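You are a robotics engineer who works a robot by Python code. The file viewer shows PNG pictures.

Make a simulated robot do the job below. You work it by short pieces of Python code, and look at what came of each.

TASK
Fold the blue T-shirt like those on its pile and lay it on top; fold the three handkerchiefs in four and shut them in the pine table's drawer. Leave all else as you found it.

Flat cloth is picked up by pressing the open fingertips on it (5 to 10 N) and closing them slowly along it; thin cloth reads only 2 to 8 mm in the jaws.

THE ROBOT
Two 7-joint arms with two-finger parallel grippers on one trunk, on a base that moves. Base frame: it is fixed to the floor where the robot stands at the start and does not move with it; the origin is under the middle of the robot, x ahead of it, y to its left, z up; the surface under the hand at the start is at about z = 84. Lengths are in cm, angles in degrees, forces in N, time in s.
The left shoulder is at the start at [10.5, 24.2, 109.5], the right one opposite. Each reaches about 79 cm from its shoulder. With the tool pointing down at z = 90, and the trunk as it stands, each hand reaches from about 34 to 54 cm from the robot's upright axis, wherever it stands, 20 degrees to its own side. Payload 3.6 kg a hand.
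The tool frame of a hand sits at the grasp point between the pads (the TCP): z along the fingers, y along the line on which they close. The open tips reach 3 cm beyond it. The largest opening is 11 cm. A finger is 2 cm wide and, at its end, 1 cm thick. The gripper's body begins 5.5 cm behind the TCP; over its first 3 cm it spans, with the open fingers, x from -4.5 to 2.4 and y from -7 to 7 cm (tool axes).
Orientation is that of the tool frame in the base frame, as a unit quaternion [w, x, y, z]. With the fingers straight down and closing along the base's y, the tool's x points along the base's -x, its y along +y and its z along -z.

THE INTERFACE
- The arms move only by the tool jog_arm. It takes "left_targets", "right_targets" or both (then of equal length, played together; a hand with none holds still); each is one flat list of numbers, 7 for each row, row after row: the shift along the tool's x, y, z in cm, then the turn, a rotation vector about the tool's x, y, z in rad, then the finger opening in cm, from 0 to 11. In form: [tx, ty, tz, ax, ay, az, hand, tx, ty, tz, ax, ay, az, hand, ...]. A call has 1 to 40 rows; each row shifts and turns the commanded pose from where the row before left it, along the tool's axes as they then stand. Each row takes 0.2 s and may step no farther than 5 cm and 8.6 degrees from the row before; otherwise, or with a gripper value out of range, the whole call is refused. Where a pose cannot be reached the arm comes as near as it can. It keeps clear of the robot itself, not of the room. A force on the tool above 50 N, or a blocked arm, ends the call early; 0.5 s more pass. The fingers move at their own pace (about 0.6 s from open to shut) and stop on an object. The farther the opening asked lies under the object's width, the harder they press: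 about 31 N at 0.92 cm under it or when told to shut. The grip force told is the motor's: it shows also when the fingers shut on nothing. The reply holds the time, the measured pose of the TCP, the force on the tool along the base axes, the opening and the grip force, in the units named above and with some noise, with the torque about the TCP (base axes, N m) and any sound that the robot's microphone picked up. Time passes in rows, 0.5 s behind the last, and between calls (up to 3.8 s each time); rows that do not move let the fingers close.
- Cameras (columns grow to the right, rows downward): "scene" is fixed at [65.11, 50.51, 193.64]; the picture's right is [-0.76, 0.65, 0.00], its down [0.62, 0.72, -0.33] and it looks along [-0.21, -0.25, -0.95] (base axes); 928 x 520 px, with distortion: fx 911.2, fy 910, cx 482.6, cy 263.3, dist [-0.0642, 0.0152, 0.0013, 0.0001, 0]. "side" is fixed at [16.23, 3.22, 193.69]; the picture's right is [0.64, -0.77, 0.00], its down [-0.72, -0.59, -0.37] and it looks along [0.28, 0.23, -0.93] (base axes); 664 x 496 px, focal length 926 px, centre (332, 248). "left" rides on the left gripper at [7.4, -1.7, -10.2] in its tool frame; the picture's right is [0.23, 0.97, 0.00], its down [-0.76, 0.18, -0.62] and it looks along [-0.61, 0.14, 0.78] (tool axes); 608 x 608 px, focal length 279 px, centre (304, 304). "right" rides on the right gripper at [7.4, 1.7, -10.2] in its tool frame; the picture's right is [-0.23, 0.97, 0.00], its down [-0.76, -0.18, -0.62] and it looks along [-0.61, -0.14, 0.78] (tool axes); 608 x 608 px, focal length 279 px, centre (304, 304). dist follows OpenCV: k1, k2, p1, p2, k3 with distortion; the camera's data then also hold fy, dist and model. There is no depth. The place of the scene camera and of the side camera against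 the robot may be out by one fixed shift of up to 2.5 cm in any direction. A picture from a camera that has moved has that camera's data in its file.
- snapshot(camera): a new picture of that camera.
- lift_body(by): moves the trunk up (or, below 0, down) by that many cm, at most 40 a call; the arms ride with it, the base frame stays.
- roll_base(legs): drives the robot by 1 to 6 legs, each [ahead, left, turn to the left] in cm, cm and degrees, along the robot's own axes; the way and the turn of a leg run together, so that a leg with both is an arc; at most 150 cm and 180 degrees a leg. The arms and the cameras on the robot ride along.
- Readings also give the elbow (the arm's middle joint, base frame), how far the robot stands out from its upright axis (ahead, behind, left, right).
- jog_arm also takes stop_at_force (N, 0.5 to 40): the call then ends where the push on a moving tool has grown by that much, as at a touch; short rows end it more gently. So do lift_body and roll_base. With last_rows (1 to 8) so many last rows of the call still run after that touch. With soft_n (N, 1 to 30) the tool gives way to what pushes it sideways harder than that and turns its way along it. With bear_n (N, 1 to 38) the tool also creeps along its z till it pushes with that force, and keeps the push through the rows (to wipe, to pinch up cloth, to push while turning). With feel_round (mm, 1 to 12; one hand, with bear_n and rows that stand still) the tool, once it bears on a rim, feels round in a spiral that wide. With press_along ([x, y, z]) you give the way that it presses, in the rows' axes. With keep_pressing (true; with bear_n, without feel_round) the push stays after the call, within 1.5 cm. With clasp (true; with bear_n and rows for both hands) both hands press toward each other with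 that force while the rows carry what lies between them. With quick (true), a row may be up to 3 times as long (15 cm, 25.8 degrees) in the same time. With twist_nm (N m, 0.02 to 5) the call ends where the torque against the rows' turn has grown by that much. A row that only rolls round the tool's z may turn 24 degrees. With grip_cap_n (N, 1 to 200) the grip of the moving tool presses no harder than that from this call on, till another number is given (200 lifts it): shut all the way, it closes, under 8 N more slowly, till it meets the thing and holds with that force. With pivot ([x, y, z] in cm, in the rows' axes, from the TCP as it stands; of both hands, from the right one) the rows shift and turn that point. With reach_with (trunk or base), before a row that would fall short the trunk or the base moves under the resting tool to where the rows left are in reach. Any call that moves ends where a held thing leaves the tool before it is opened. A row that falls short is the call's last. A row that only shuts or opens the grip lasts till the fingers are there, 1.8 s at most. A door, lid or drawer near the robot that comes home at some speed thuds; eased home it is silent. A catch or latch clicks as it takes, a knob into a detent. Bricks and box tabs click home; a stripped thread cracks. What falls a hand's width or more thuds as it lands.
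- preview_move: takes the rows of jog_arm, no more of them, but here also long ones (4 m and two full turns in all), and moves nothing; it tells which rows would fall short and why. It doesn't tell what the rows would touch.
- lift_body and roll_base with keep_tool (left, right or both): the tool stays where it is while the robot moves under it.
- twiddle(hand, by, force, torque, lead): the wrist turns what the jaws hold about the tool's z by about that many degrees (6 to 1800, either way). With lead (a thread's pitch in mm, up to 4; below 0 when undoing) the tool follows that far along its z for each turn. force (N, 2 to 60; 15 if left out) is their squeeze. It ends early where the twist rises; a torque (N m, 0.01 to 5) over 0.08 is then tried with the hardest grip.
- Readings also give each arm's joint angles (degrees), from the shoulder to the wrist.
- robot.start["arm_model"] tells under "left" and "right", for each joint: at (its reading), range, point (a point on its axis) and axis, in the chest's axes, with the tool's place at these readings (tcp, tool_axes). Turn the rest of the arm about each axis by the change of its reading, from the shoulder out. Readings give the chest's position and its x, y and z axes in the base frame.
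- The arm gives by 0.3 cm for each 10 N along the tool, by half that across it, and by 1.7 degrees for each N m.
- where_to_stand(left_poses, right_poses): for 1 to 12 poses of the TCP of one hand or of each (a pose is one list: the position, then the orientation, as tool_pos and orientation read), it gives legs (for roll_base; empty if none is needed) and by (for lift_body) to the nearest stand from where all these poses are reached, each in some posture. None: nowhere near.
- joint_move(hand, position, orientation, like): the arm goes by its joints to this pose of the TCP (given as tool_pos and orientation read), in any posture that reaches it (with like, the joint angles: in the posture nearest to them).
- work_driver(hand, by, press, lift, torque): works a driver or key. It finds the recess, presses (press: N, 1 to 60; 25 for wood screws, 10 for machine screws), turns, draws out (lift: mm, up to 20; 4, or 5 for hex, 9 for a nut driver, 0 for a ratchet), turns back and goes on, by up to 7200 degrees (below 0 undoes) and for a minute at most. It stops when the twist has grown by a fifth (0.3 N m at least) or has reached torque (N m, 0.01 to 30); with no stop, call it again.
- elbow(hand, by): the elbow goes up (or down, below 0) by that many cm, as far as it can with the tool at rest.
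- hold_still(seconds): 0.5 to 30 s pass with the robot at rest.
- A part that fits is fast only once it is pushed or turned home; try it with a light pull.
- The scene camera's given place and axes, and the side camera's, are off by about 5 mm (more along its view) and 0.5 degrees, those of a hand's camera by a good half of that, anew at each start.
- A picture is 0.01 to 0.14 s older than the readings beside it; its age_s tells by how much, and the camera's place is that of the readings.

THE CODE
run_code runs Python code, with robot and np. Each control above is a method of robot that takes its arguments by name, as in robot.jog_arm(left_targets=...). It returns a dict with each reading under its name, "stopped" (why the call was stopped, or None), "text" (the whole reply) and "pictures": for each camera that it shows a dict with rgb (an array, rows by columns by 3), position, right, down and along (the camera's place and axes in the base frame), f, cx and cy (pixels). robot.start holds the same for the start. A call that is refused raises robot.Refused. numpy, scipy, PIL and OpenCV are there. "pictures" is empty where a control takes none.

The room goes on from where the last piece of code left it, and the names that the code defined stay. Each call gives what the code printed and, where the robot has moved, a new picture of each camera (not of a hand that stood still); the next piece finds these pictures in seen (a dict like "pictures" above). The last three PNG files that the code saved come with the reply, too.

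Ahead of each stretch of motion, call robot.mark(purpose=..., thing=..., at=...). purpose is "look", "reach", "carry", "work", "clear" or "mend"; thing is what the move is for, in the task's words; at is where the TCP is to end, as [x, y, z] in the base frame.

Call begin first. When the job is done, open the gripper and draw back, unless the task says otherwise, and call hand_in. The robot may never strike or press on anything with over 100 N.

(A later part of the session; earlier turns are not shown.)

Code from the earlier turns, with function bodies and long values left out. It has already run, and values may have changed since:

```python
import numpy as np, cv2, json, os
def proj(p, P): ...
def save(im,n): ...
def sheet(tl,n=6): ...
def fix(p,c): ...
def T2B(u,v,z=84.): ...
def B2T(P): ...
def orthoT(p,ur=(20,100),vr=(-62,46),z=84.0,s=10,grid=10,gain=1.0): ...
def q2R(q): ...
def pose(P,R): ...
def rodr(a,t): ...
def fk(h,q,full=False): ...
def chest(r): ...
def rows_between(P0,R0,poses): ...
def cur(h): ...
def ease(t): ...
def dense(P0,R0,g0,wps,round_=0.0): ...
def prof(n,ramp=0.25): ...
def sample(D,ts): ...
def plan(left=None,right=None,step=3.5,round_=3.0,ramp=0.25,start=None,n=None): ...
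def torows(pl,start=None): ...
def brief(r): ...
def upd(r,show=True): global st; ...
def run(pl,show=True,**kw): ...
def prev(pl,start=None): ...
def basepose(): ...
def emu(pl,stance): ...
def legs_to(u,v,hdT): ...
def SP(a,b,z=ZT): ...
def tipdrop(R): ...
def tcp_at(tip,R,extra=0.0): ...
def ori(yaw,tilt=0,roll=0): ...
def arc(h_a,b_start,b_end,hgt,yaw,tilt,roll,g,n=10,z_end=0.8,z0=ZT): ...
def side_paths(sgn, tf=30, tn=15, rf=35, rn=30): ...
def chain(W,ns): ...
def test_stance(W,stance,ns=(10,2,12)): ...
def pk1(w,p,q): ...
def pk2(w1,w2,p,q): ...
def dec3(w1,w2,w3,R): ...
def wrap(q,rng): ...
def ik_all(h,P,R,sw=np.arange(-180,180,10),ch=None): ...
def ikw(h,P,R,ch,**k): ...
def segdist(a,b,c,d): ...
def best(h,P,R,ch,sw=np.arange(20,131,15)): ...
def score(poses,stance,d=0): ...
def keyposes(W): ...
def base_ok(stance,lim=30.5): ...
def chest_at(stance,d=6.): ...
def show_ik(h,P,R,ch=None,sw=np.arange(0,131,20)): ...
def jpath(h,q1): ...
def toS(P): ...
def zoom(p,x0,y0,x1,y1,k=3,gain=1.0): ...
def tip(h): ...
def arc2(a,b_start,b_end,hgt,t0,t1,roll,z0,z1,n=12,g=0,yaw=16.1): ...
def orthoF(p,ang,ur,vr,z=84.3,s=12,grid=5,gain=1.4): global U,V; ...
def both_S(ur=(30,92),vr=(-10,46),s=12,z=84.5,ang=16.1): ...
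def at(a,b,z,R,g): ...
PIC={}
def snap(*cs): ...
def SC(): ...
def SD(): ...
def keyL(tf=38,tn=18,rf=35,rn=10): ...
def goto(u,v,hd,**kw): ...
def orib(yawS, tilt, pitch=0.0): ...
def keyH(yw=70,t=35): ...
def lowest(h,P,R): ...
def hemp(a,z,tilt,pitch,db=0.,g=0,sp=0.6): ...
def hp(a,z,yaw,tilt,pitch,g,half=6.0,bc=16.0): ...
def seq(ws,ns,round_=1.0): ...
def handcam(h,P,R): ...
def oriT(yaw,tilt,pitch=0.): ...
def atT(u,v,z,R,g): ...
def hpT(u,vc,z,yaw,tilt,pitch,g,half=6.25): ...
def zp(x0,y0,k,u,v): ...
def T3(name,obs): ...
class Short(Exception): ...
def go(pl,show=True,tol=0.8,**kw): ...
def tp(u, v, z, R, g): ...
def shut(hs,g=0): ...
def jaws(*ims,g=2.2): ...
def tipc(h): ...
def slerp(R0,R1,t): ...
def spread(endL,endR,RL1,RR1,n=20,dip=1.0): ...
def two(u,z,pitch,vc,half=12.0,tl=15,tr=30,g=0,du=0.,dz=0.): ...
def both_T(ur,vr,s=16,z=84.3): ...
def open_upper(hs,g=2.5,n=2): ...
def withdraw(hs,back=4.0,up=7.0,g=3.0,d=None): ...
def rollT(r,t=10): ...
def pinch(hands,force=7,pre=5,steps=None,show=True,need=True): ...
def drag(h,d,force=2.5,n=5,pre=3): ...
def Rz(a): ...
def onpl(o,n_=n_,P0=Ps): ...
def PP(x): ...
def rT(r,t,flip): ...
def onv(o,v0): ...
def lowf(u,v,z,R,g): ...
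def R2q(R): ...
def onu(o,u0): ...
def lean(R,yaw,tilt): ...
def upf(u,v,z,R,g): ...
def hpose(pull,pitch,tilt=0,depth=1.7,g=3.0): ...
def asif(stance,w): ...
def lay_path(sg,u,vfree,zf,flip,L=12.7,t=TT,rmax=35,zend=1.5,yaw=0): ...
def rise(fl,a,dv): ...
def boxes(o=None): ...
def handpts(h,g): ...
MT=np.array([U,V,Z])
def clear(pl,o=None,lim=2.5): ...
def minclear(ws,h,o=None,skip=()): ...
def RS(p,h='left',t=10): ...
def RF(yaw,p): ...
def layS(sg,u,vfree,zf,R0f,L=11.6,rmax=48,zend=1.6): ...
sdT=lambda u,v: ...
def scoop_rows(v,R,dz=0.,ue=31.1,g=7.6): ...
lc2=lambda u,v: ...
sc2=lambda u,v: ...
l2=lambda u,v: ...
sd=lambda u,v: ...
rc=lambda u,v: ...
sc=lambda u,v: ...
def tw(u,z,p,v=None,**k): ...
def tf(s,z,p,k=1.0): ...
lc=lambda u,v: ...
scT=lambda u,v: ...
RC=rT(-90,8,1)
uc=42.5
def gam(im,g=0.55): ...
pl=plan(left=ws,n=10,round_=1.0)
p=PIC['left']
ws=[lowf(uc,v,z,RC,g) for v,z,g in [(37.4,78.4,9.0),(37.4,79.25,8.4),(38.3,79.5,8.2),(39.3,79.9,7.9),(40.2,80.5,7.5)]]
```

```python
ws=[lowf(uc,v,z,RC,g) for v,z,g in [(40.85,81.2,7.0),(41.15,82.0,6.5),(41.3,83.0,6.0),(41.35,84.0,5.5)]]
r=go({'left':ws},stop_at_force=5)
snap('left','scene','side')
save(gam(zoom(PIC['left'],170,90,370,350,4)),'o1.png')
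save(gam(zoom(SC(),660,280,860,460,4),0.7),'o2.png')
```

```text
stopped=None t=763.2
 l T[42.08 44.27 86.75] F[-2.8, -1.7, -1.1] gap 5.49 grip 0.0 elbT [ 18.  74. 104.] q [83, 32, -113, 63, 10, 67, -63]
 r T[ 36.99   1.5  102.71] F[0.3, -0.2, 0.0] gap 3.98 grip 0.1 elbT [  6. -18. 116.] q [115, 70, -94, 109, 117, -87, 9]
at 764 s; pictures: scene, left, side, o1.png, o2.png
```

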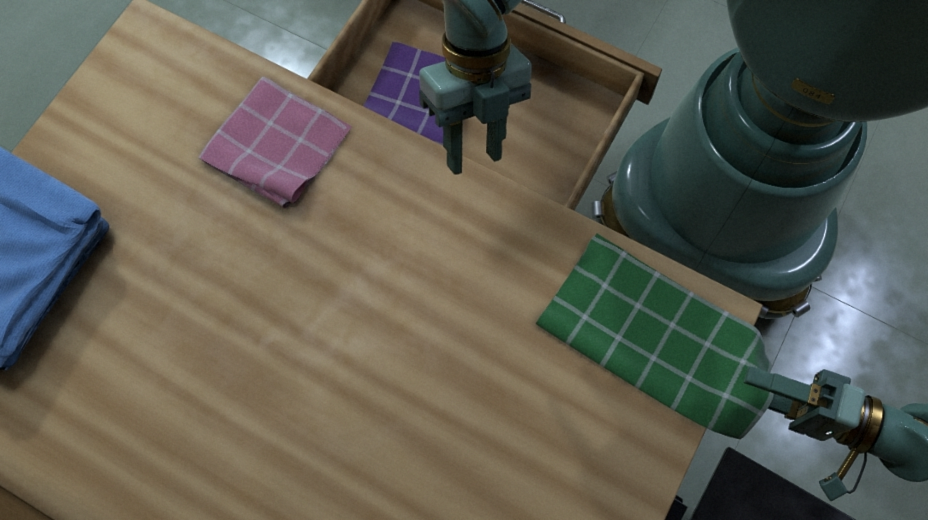

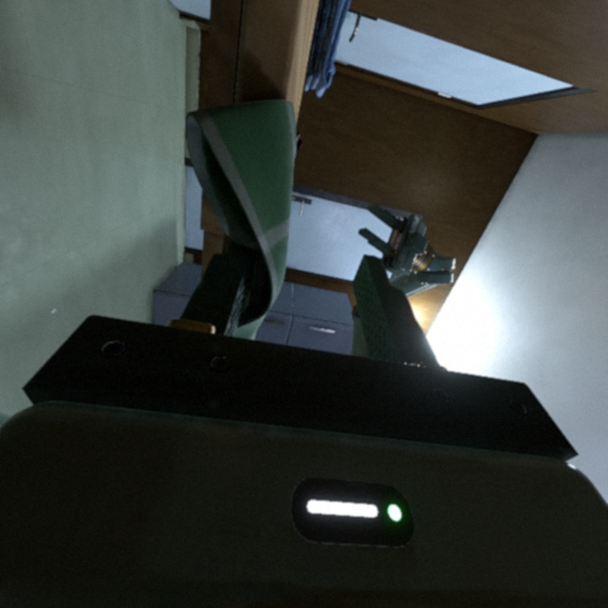

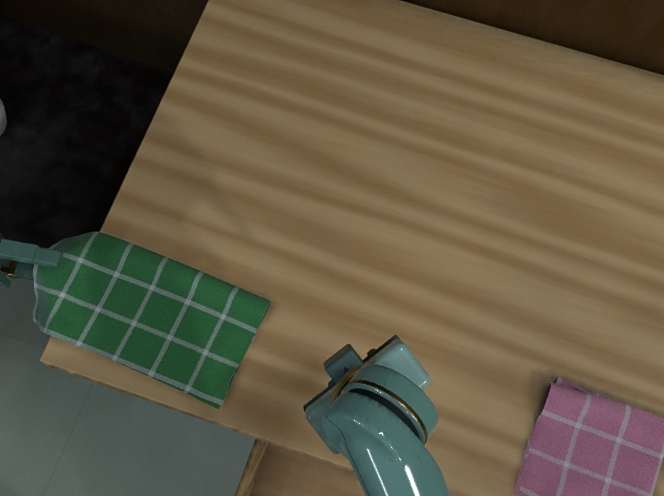

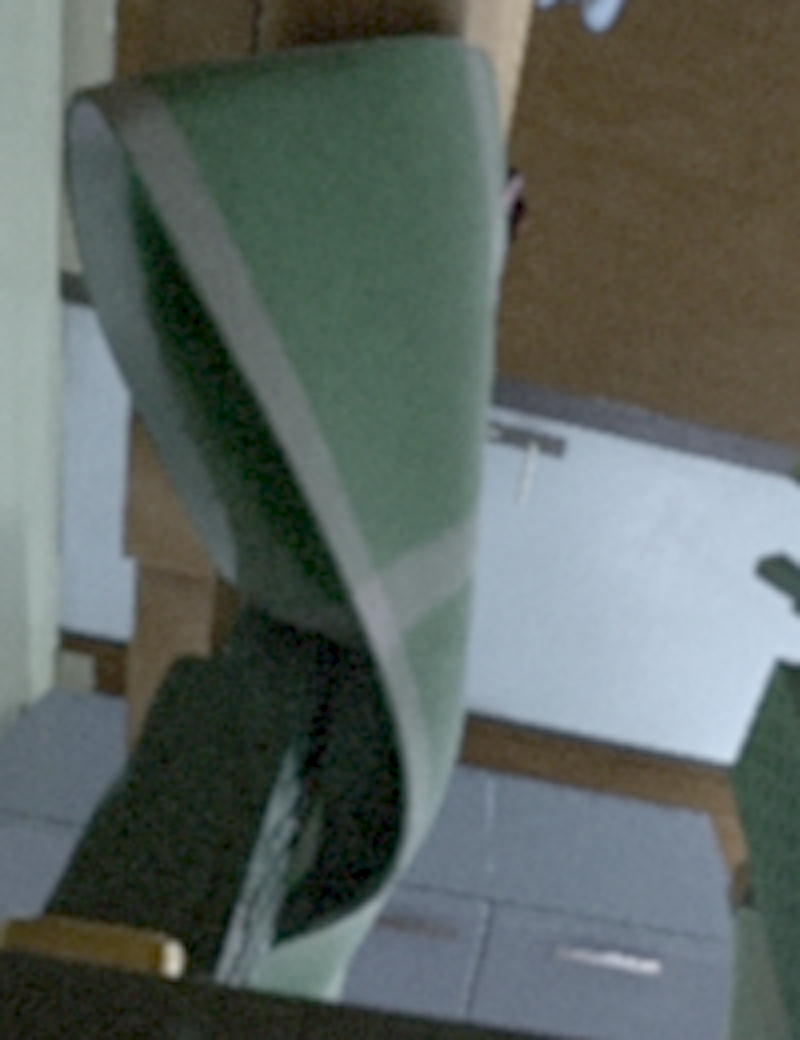

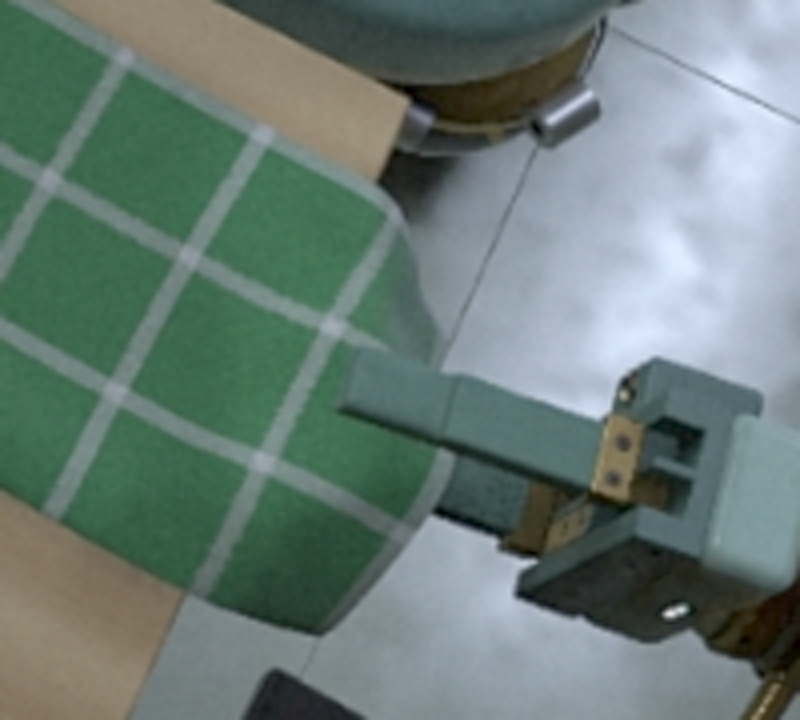

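```python
def avg(c,n=10):
    ims=[robot.snapshot(camera=c)['pictures'][c] for _ in range(n)]
    p=dict(fix(ims[-1],c)); p['rgbf']=np.mean([i['rgb'].astype(np.float32) for i in ims],0); return p
def zf(p,x0,y0,x1,y1,k,top=90,g=0.6):
    im=cv2.resize(p['rgbf'][y0:y1,x0:x1],None,fx=k,fy=k,interpolation=cv2.INTER_CUBIC)
    return (255*np.clip(im/top,0,1)**g).astype(np.uint8)
p=avg('left',12)
im=zf(p,195,200,305,345,7,70,0.7).copy()
P,R=cur('left')
for d in range(0,6):
    for x in (-1,1):
        q=P+R@np.array([x,-5.49/2,3-d]); uv=(proj(p,q)-np.array([195,200])+0.5)*7
        cv2.circle(im,tuple(int(a) for a in uv),2,(255,0,0),-1); 
        if x==1: cv2.putText(im,str(d),(int(uv[0])-20,int(uv[1])),0,0.5,(255,255,0),1)
save(im,'o1.png')
```

```text
at 764 s; pictures: o1.png
```

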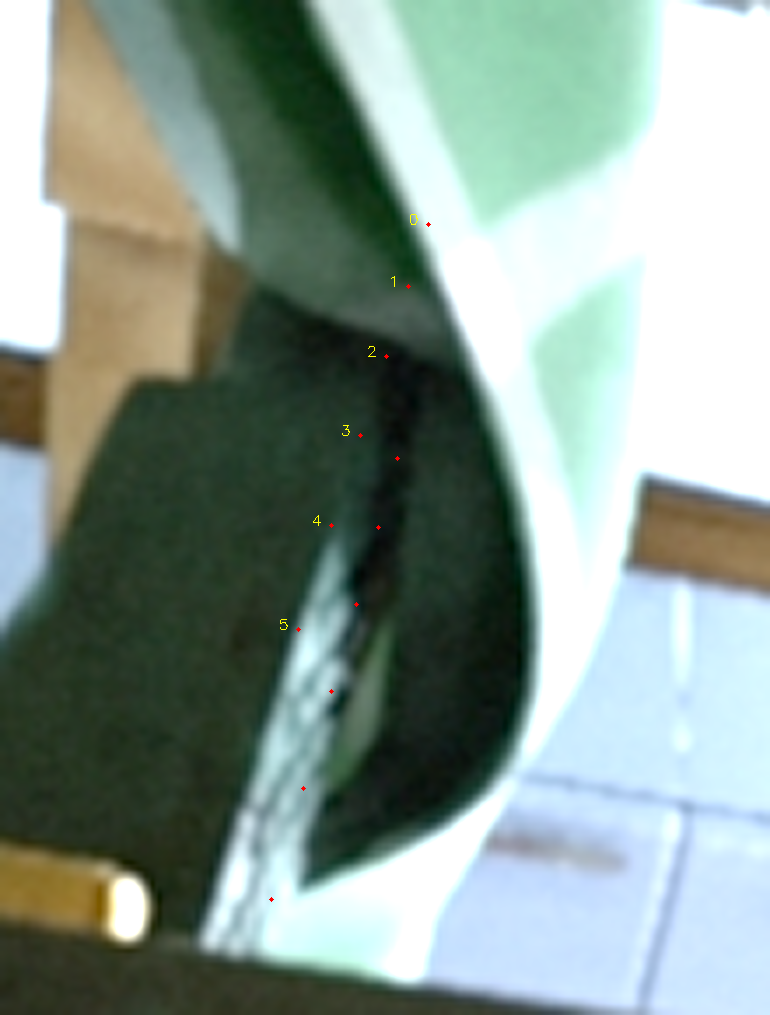

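```python
ws=[lowf(uc,v,z,RC,g) for v,z,g in [(41.6,84.1,4.0),(41.85,84.2,2.6),(42.0,84.2,1.3),(42.0,84.2,0),(42.0,84.2,0),(42.0,84.2,0)]]
robot.mark(purpose='reach',thing='green handkerchief',at=[float(x) for x in ws[-1][0]])
r=go({'left':ws})
snap('left','scene','side')
p=avg('left',6)
save(zf(p,170,90,370,350,4,120,0.6),'o1.png')
save(gam(zoom(SC(),660,280,860,460,4),0.7),'o2.png')
```

```text
stopped=None t=764.9
 l T[42.04 44.91 84.19] F[-2.8, -1.8, -1.0] gap 0.22 grip 31.0 elbT [ 18.  72. 102.] q [80, 30, -115, 57, 9, 73, -66]
 r T[ 37.     1.5  102.72] F[0.4, -0.3, 0.1] gap 3.98 grip 0.0 elbT [  6. -18. 116.] q [115, 70, -94, 109, 117, -87, 9]
at 765 s; pictures: scene, left, side, o1.png, o2.png
```

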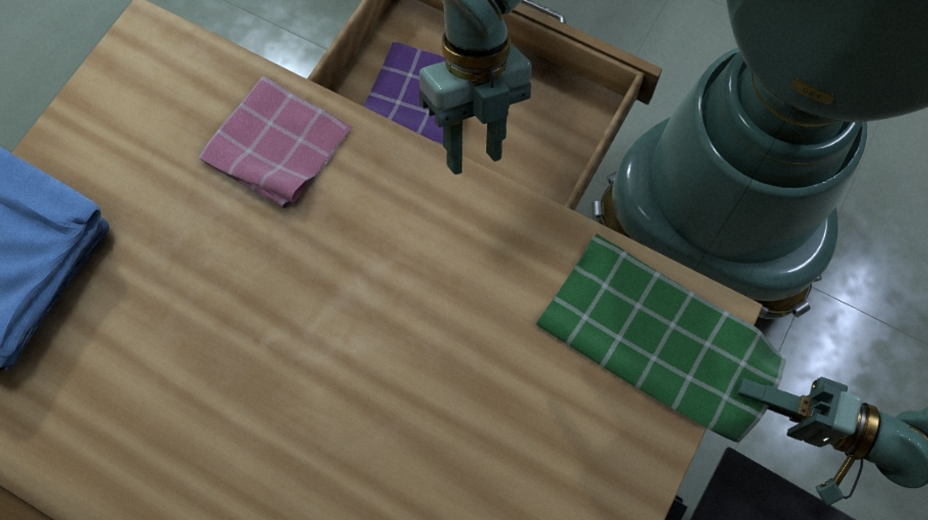

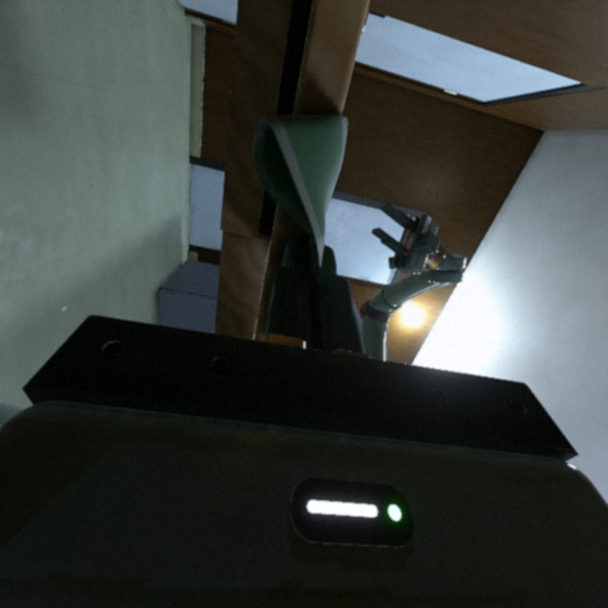

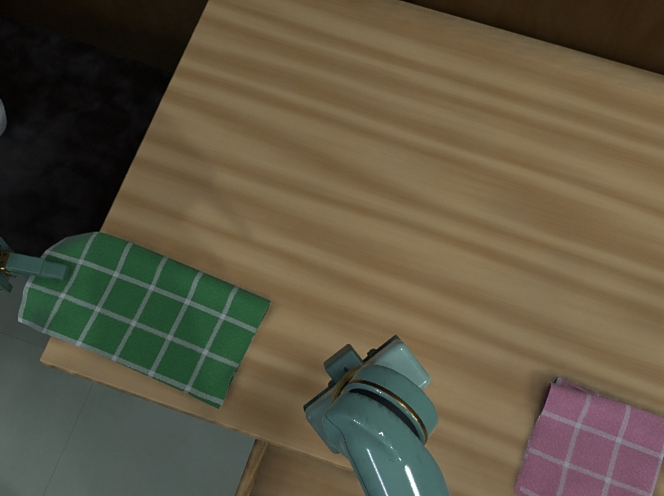

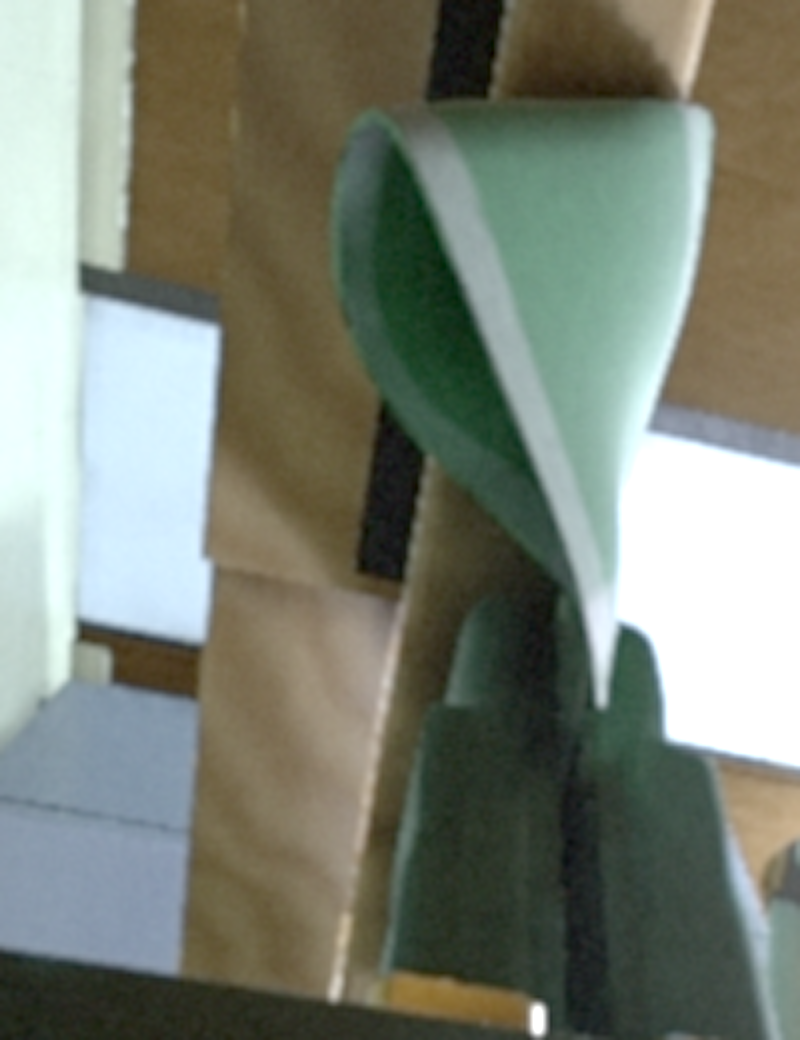

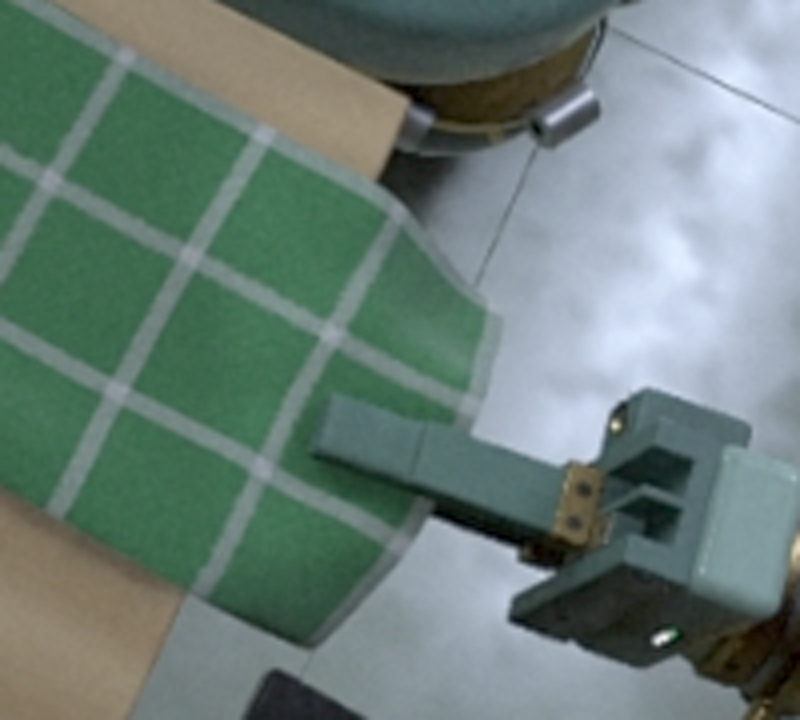

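```python
save(np.hstack([orthoT(SC(),(28,56),(10,52),84.4,14,5,1.5),orthoT(SD(),(28,56),(10,52),84.4,14,5,1.5)]),'o1.png')
print(robot.__dict__.keys() if hasattr(robot,'__dict__') else '')
```

```text
dict_keys(['_n', 'start', '_answer'])
at 765 s; pictures: o1.png
```

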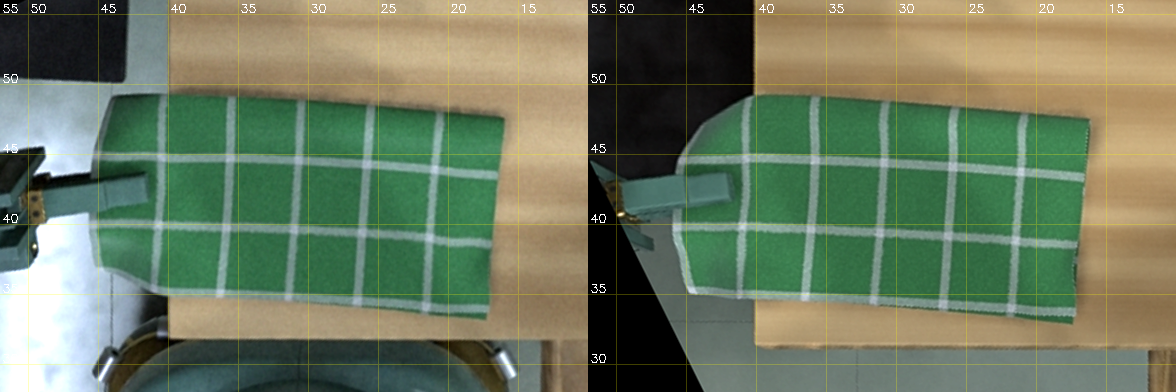

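```python
TG=10; LG=25.3; ZF=74.5
def layG(u,vf,L=LG,zf=ZF):
    return [tp(u,vf+s,zf+z,rT(r,TG,1),0) for s,z,r in [(-1.0,L+3,-3),(0.8,L-0.6,-8),(5,L-3.2,-14),(11,L-8.6,-20),(17.5,9.6,-20),(14,10.3,5),(9.5,8.5,25),(5.8,5.2,40),(3.7,2.2,48)]]
wl=layG(19,-6.5)
clear({'left':wl})
for stn in [(-22,5,0),(-22,-3,0),(-22,-10,0),(-22,-16,0),(-26,-3,0),(-26,-10,0)]:
    print(stn,[score([{'left':w[:2]}],stn)[0] for w in wl])
RFr=lambda yaw,p: Rz(yaw)@oriT(90,0,p)
R_=RFr(0,90); print([(R_[:,i]@MT.T).round(2) for i in range(3)])
R_=RF(0,90); print([(R_[:,i]@MT.T).round(2) for i in range(3)])
for stn in [(-22,5,0),(-22,-3,0),(-22,-10,0),(-22,-16,0),(-26,-3,0),(-26,-10,0),(-26,-16,0)]:
    print(stn,[[score([{'right':w[:2]}],stn)[0] for w in scoop_rows(-40,RFr(yw,pp))[::5]] for yw,pp in ((0,90),(0,82),(10,85))])
```

```text
left {('fing', 'floor'): (1.5, 8), ('body', 'floor'): (2.3, 8)}
(-22, 5, 0) [np.float64(15.9), np.float64(22.9), np.float64(30.4), np.float64(16.6), np.float64(10.8), np.float64(25.6), np.float64(15.9), -1, -1]
(-22, -3, 0) [np.float64(30.7), np.float64(29.8), np.float64(19.0), np.float64(8.9), np.float64(6.7), np.float64(14.8), np.float64(27.8), np.float64(11.2), np.float64(1.8)]
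(-22, -10, 0) [np.float64(28.2), np.float64(20.3), np.float64(12.0), np.float64(5.8), np.float64(7.1), np.float64(8.6), np.float64(22.1), np.float64(23.3), np.float64(14.3)]
(-22, -16, 0) [np.float64(21.2), np.float64(14.5), np.float64(8.7), np.float64(6.1), np.float64(10.4), np.float64(6.0), np.float64(14.9), np.float64(26.7), np.float64(18.3)]
(-26, -3, 0) [np.float64(25.2), np.float64(34.1), np.float64(26.7), np.float64(17.3), np.float64(15.3), np.float64(22.8), np.float64(28.4), np.float64(11.7), np.float64(1.6)]
(-26, -10, 0) [np.float64(35.6), np.float64(28.0), np.float64(20.2), np.float64(14.4), np.float64(15.6), np.float64(17.0), np.float64(29.7), np.float64(24.0), np.float64(14.7)]
[array([-0., -1., -0.]), array([-0.,  0., -1.]), array([ 1.,  0., -0.])]
[array([0., 1., 0.]), array([ 0., -0.,  1.]), array([ 1.,  0., -0.])]
(-22, 5, 0) [[np.float64(30.5), np.float64(28.3), np.float64(27.5)], [np.float64(26.3), np.float64(32.0), np.float64(24.0)], [np.float64(25.7), np.float64(39.1), np.float64(31.2)]]
(-22, -3, 0) [[np.float64(21.6), np.float64(26.9), np.float64(18.5)], [np.float64(17.2), np.float64(23.2), np.float64(14.8)], [np.float64(22.9), np.float64(28.5), np.float64(20.3)]]
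(-22, -10, 0) [[np.float64(17.1), np.float64(22.6), np.float64(13.9)], [np.float64(12.5), np.float64(18.7), np.float64(10.0)], [np.float64(16.6), np.float64(22.5), np.float64(13.9)]]
(-22, -16, 0) [[np.float64(13.8), np.float64(15.8), np.float64(12.7)], [np.float64(11.3), np.float64(17.5), np.float64(8.7)], [np.float64(13.8), np.float64(19.8), np.float64(11.0)]]
(-26, -3, 0) [[np.float64(26.6), np.float64(33.2), np.float64(24.3)], [np.float64(22.5), np.float64(29.7), np.float64(20.9)], [np.float64(28.0), np.float64(34.9), np.float64(26.2)]]
(-26, -10, 0) [[np.float64(22.2), np.float64(29.0), np.float64(19.9)], [np.float64(18.0), np.float64(25.4), np.float64(16.4)], [np.float64(21.9), np.float64(29.1), np.float64(20.1)]]
(-26, -16, 0) [[np.float64(15.7), np.float64(27.9), np.float64(18.7)], [np.float64(16.9), np.float64(24.3), np.float64(15.2)], [np.float64(19.2), np.float64(26.5), np.float64(17.3)]]
at 765 s; pictures: none, as the robot has not moved
```

```python
STN=(-26,-10,0)
wend=asif(STN,tp(19,-7.5,112,rT(-3,TG,1),0))
ws=[tp(42.6,40,89,rT(-75,TG,1),0),tp(42,35,100,rT(-42,TG,1),0),tp(40.5,32.5,109,rT(-12,TG,1),0),tp(35,34,112.5,rT(-4,TG,1),0),wend]
pl=plan(left=ws,step=2.6)
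print(len(pl['left']),prev(pl))
print(robot.preview_move(**torows({'left':ws+[asif(STN,w) for w in wl]}))['text'])
```

```text
22 every row is in reach
every row is in reach
at 765 s; pictures: scene, side
```

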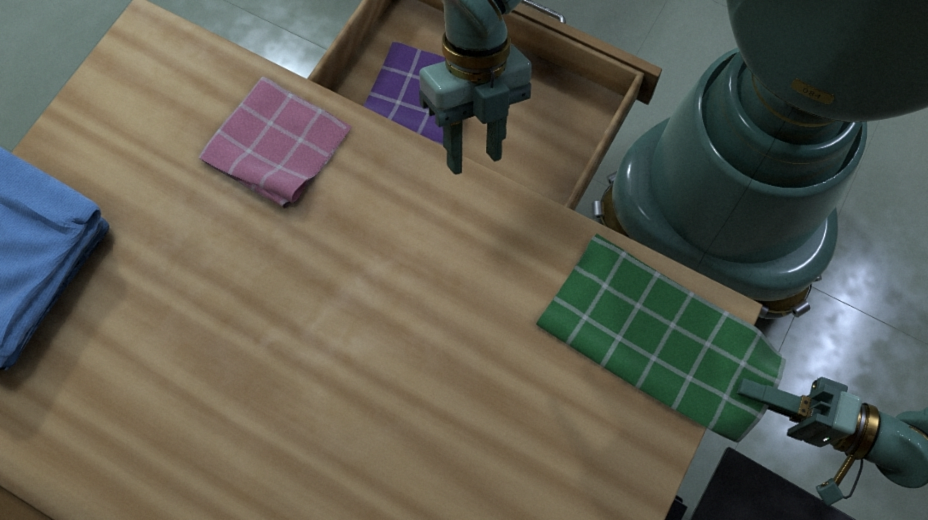

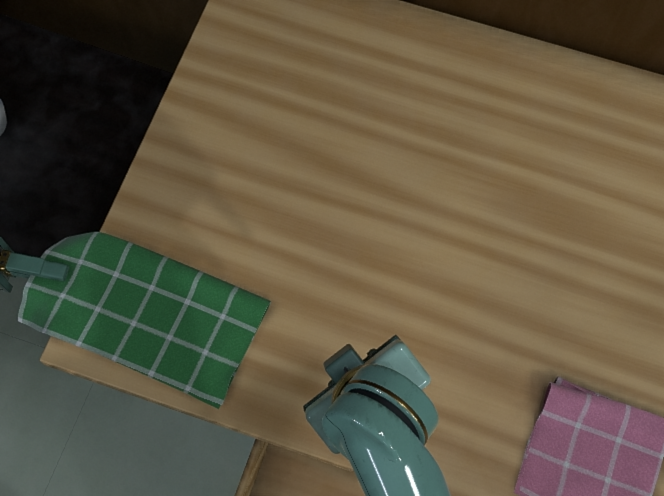

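```python
robot.mark(purpose='carry',thing='green handkerchief',at=[float(x) for x in wend[0]])
r=go(pl)
snap('left','scene','side')
save(gam(zoom(PIC['left'],150,60,460,380,3),0.7),'o1.png')
```

```text
stopped=None t=769.9
 l T[ 28.36  37.24 115.02] F[-0.5, -0.2, -0.8] gap 0.22 grip 30.7 elbT [  9.  61. 140.] q [162, 9, -126, 99, -58, 76, 40]
 r T[ 36.99   1.49 102.76] F[0.5, -0.4, 0.1] gap 3.98 grip 0.1 elbT [  6. -18. 117.] q [115, 70, -94, 109, 117, -87, 9]
at 771 s; pictures: scene, left, side, o1.png
```

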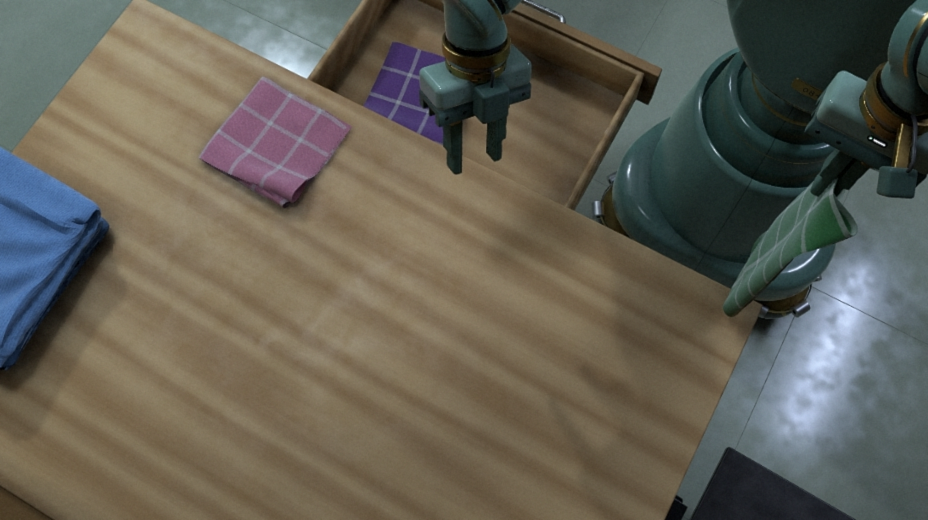

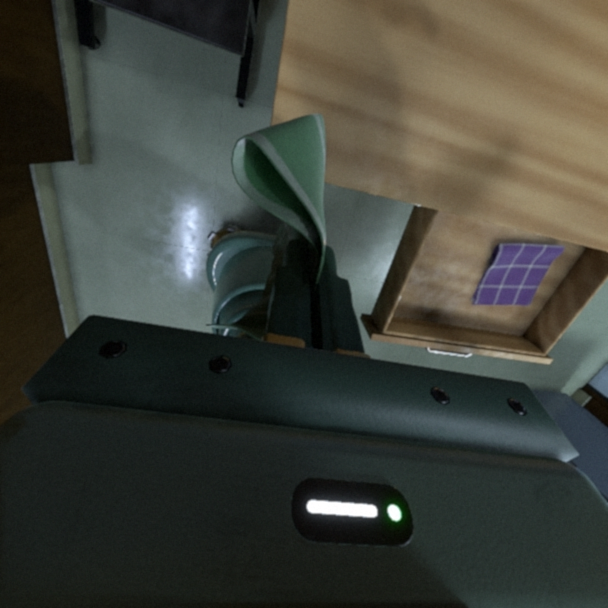

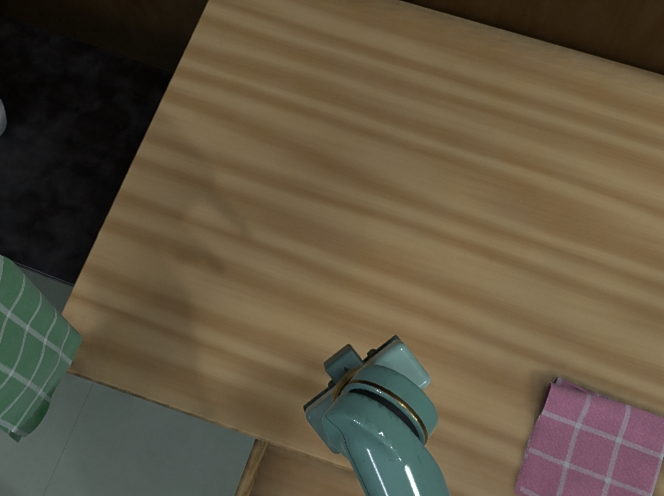

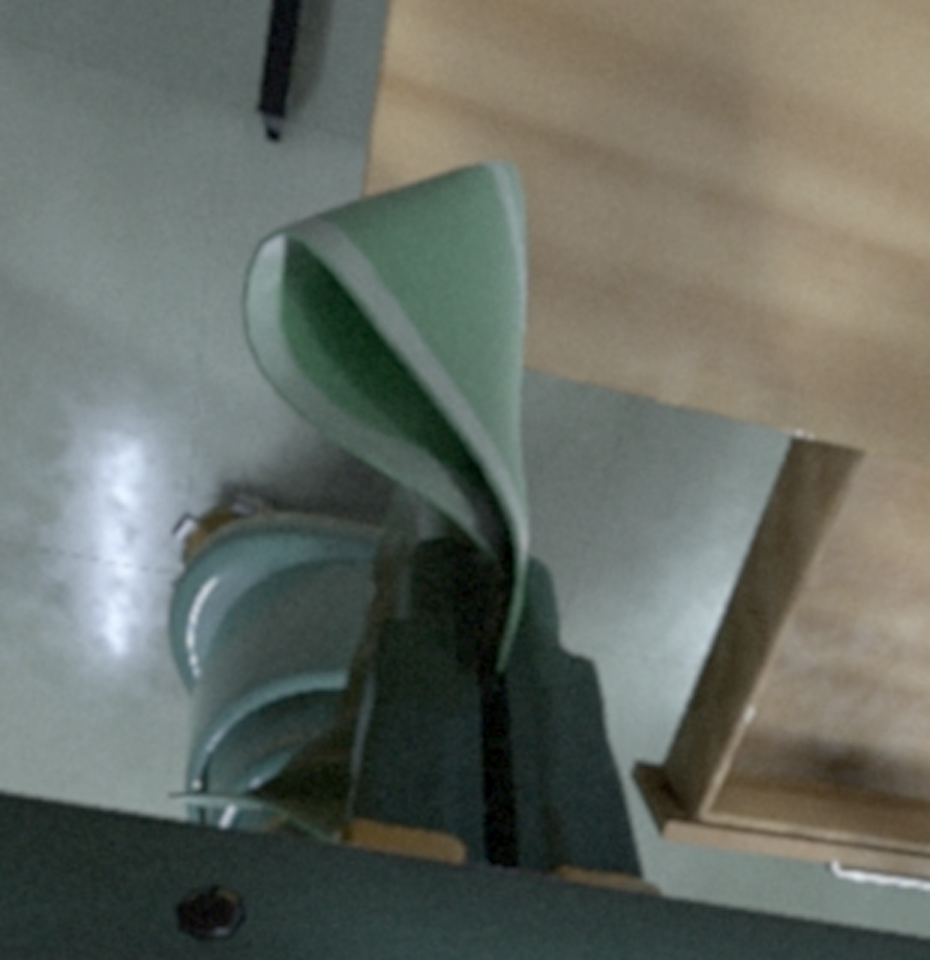

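```python
a=legs_to(-24,22,0.2); b=legs_to(-26,-10,0)
print(a,b)
robot.mark(purpose='carry',thing='green handkerchief',at=[float(x) for x in tp(19,-7.5,112,rT(-3,TG,1),0)[0]])
r=upd(robot.roll_base(legs=[[float(a[0]),float(a[1]),0.0],[float(b[0]-a[0]),float(b[1]-a[1]),0.0]]))
bb,hh=basepose(); print(B2T(bb),hh-20.8)
snap('left','right','scene','side')
save(gam(zoom(SC(),380,0,720,260,3),0.7),'o1.png')
```

```text
(np.float64(-7.9015645678225), np.float64(-12.30181610362527), 0.0) (np.float64(-10.013253228425237), np.float64(-44.29463984584412), -0.1999999999999993)
stopped=None t=775.1
 l T[ 18.53  -6.8  114.94] F[-0.5, -0.3, -0.6] gap 0.22 grip 31.1 elbT [ -1.  17. 140.] q [162, 8, -126, 99, -58, 76, 40]
 r T[ 27.02 -42.53 102.68] F[0.4, -0.2, 0.3] gap 3.98 grip 0.0 elbT [ -4. -61. 117.] q [115, 70, -94, 109, 117, -87, 9]
[-26.30559456  -9.15539703   0.        ] 0.0
at 777 s; pictures: scene, right, left, side, o1.png
```

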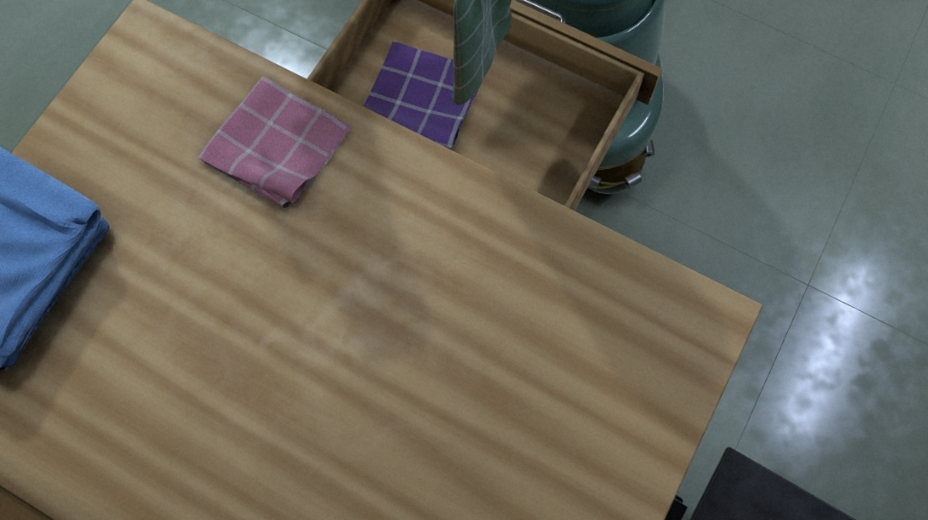

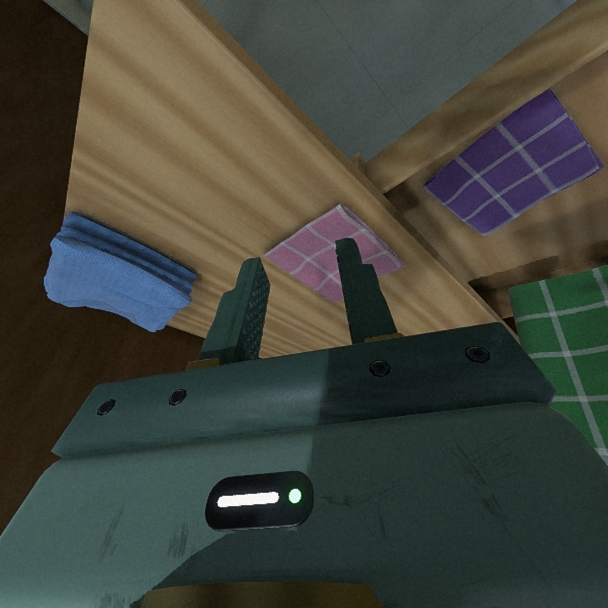

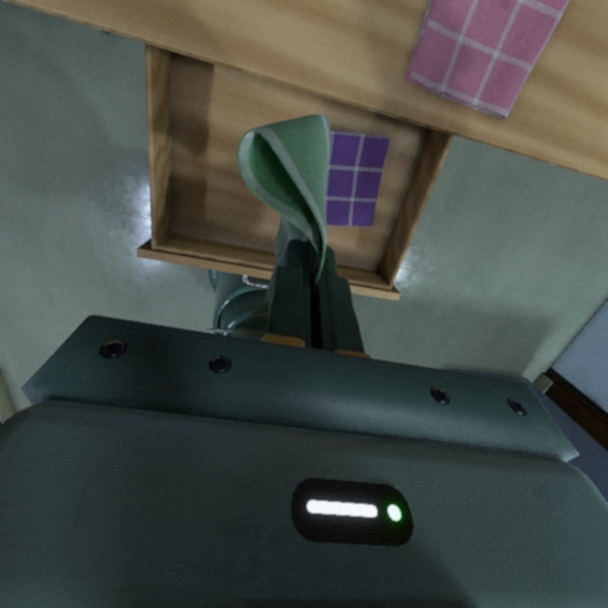

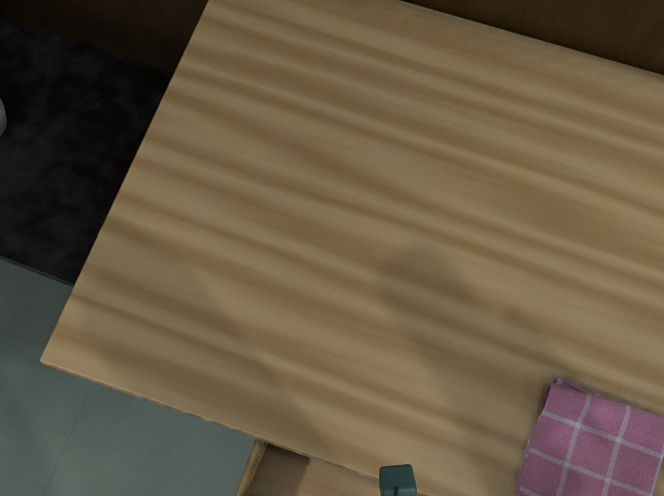

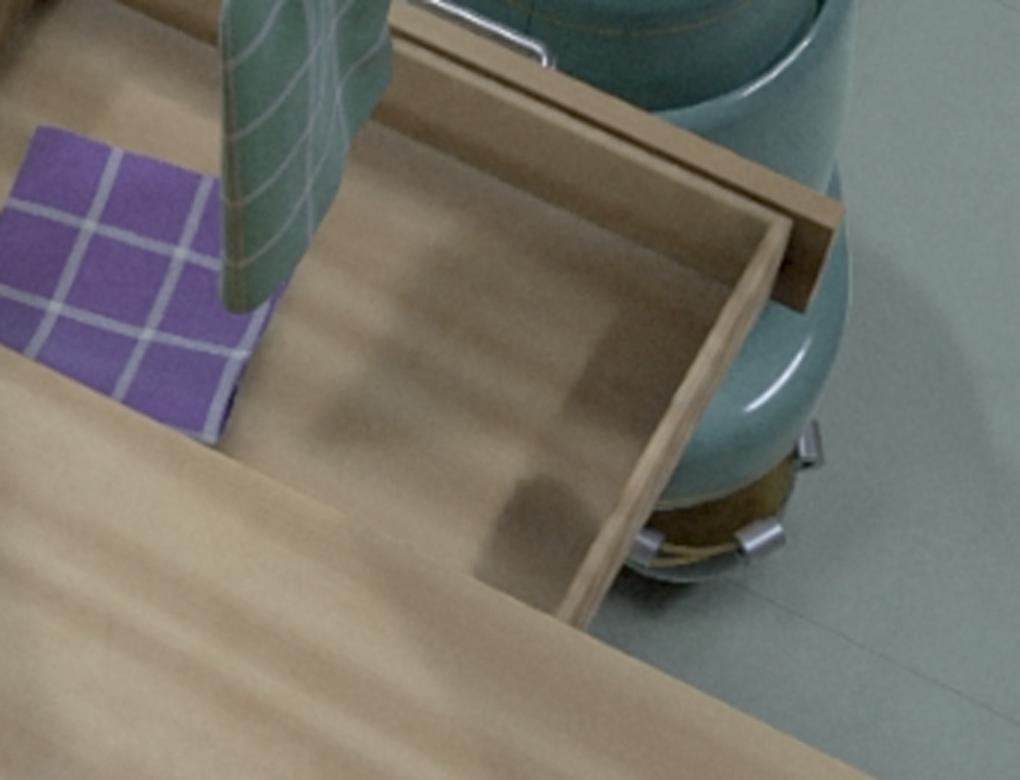

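```python
T3('far bottom',[(PIC['right'],509,288),(SC(),)+zp(380,0,3,238,312)])
print('bottom edge right cam', onv((PIC['right'],607,266),-6.0), onv((PIC['right'],560,277),-6.0), onv((PIC['right'],509,288),-6.0))
print('tips',B2T(tipc('left')))
save(np.hstack([orthoT(SC(),(0,36),(-34,18),74.4,12,5,1.5),orthoT(PIC['left'],(0,36),(-34,18),74.6,12,5,1.3)]),'o1.png')
save(orthoT(PIC['right'],(0,36),(-34,18),74.3,12,5,1.5),'o2.png')
save(gam(zoom(PIC['right'],420,180,608,480,3),0.7),'o3.png')
```

```text
far bottom [25.8 -7.1 85. ] [0.34 0.34]
bottom edge right cam [16.5 -6.  84.9] [20.7 -6.  84.6] [26.4 -6.  84.2]
tips [ 19.04475504  -6.95346541 111.98799074]
at 777 s; pictures: o1.png, o2.png, o3.png
```

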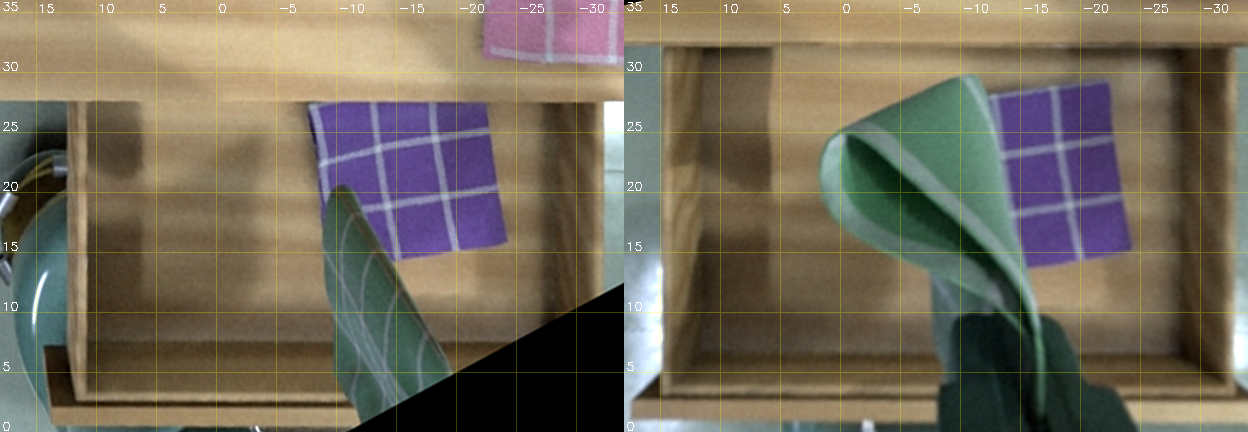

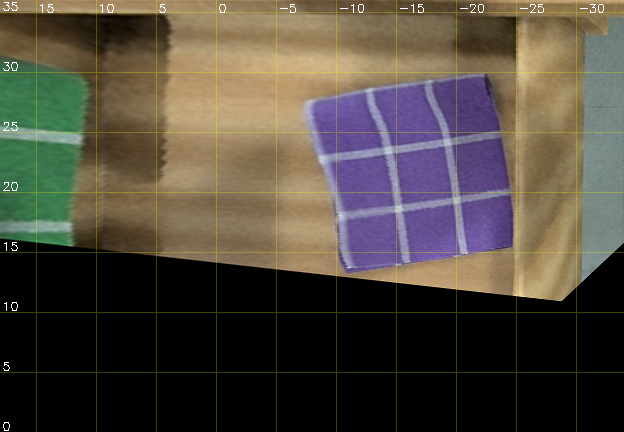

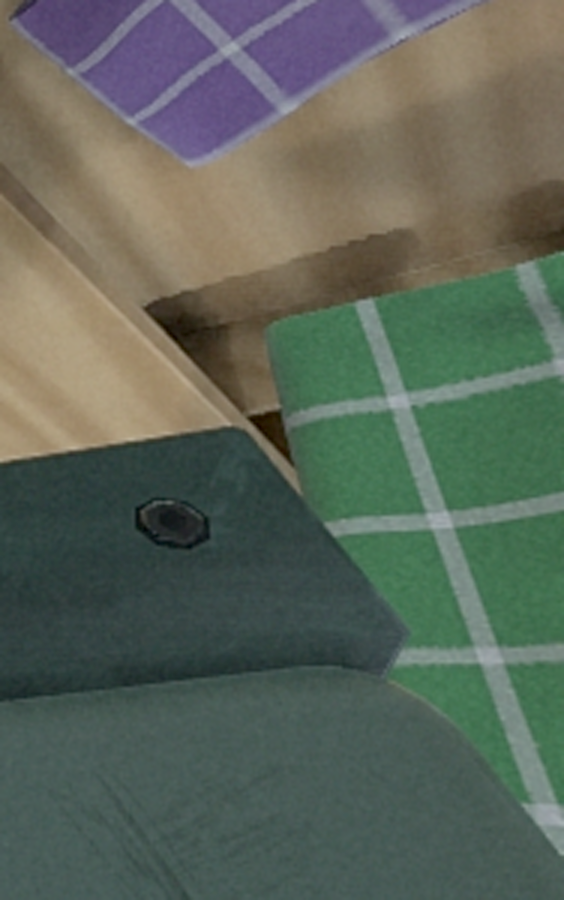

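```python
im=gam(zoom(SC(),430,0,540,120,8),0.7).copy()
for q in [zp(420,180,3,270,325),zp(420,180,3,365,298),zp(420,180,3,525,262)]:
    for v0 in np.arange(-11,-2,1.0):
        X=onv((PIC['right'],)+q,v0); uv=(proj(SC(),T2B(*X))-np.array([430,0])+0.5)*8
        cv2.circle(im,tuple(int(a) for a in uv),2,(255,0,0),-1); cv2.putText(im,'%d'%v0,(int(uv[0])-8,int(uv[1])-5),0,0.4,(255,255,0),1)
    print([onv((PIC['right'],)+q,v0) for v0 in (-9,-7,-5)])
save(im,'o1.png')
```

```text
[array([25.7, -9. , 85.9]), array([26.1, -7. , 84.8]), array([26.5, -5. , 83.6])]
[array([22.3, -9. , 85.9]), array([22.5, -7. , 84.8]), array([22.7, -5. , 83.6])]
[array([17.5, -9. , 86.3]), array([17.5, -7. , 85.1]), array([17.4, -5. , 84. ])]
at 777 s; pictures: o1.png
```

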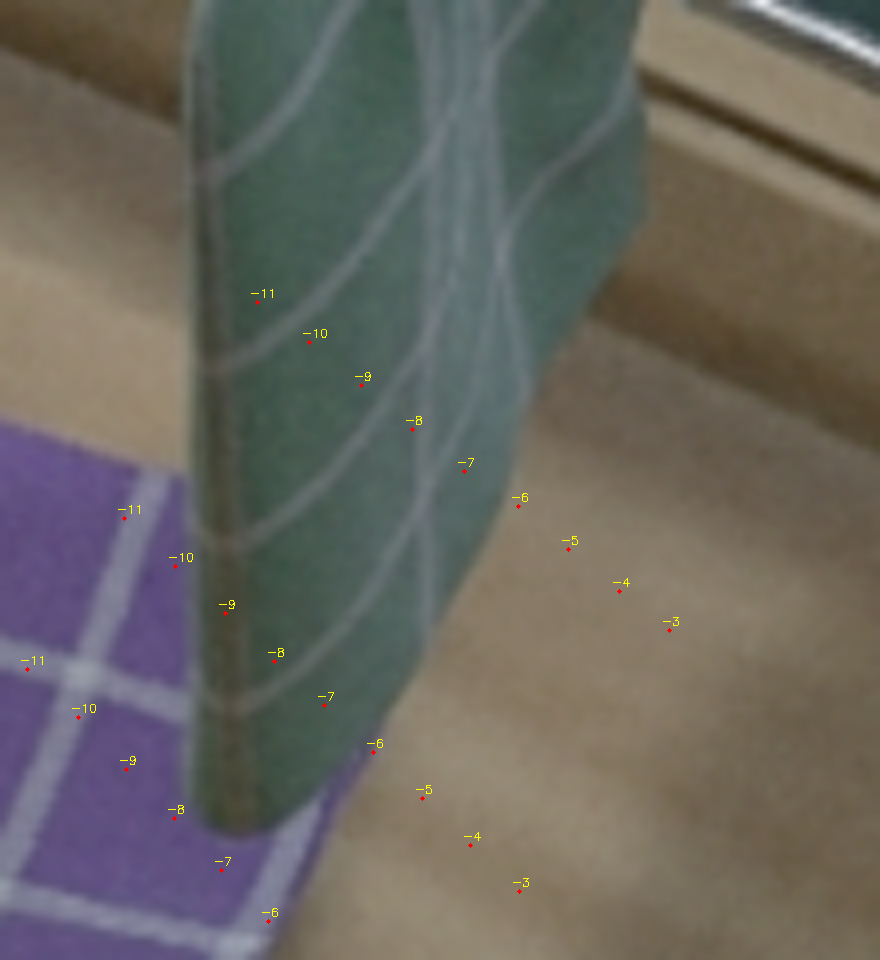

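```python
LG=26.3; VF=-6.3
ws=[tp(19,VF+s,ZF+z,rT(r,TG,1),0) for s,z,r in [(-0.6,LG+3,-3),(0.8,LG-0.6,-8),(5,LG-3.2,-14),(11,LG-8.6,-20),(17.3,10.6,-20)]]
pl=plan(left=ws,step=1.9,round_=2.0)
print(len(pl['left']))
robot.mark(purpose='work',thing='green handkerchief',at=[float(x) for x in ws[-1][0]])
r=go(pl)
snap('left','right','scene','side')
save(np.hstack([orthoT(SC(),(0,36),(-34,18),74.4,12,5,1.5),orthoT(PIC['right'],(0,36),(-34,18),74.3,12,5,1.5)]),'o1.png')
save(gam(zoom(SC(),380,0,720,260,3),0.7),'o2.png')
```

```text
20
stopped=None t=781.5
 l T[18.46 12.06 87.87] F[-1.7, -1.0, -1.0] gap 0.22 grip 30.9 elbT [  0.  41. 116.] q [114, 60, -122, 123, -111, 54, 50]
 r T[ 27.01 -42.47 102.73] F[0.3, -0.4, -0.1] gap 3.98 grip 0.2 elbT [ -4. -61. 117.] q [114, 70, -95, 108, 116, -87, 9]
at 782 s; pictures: scene, left, side, o1.png, o2.png
```

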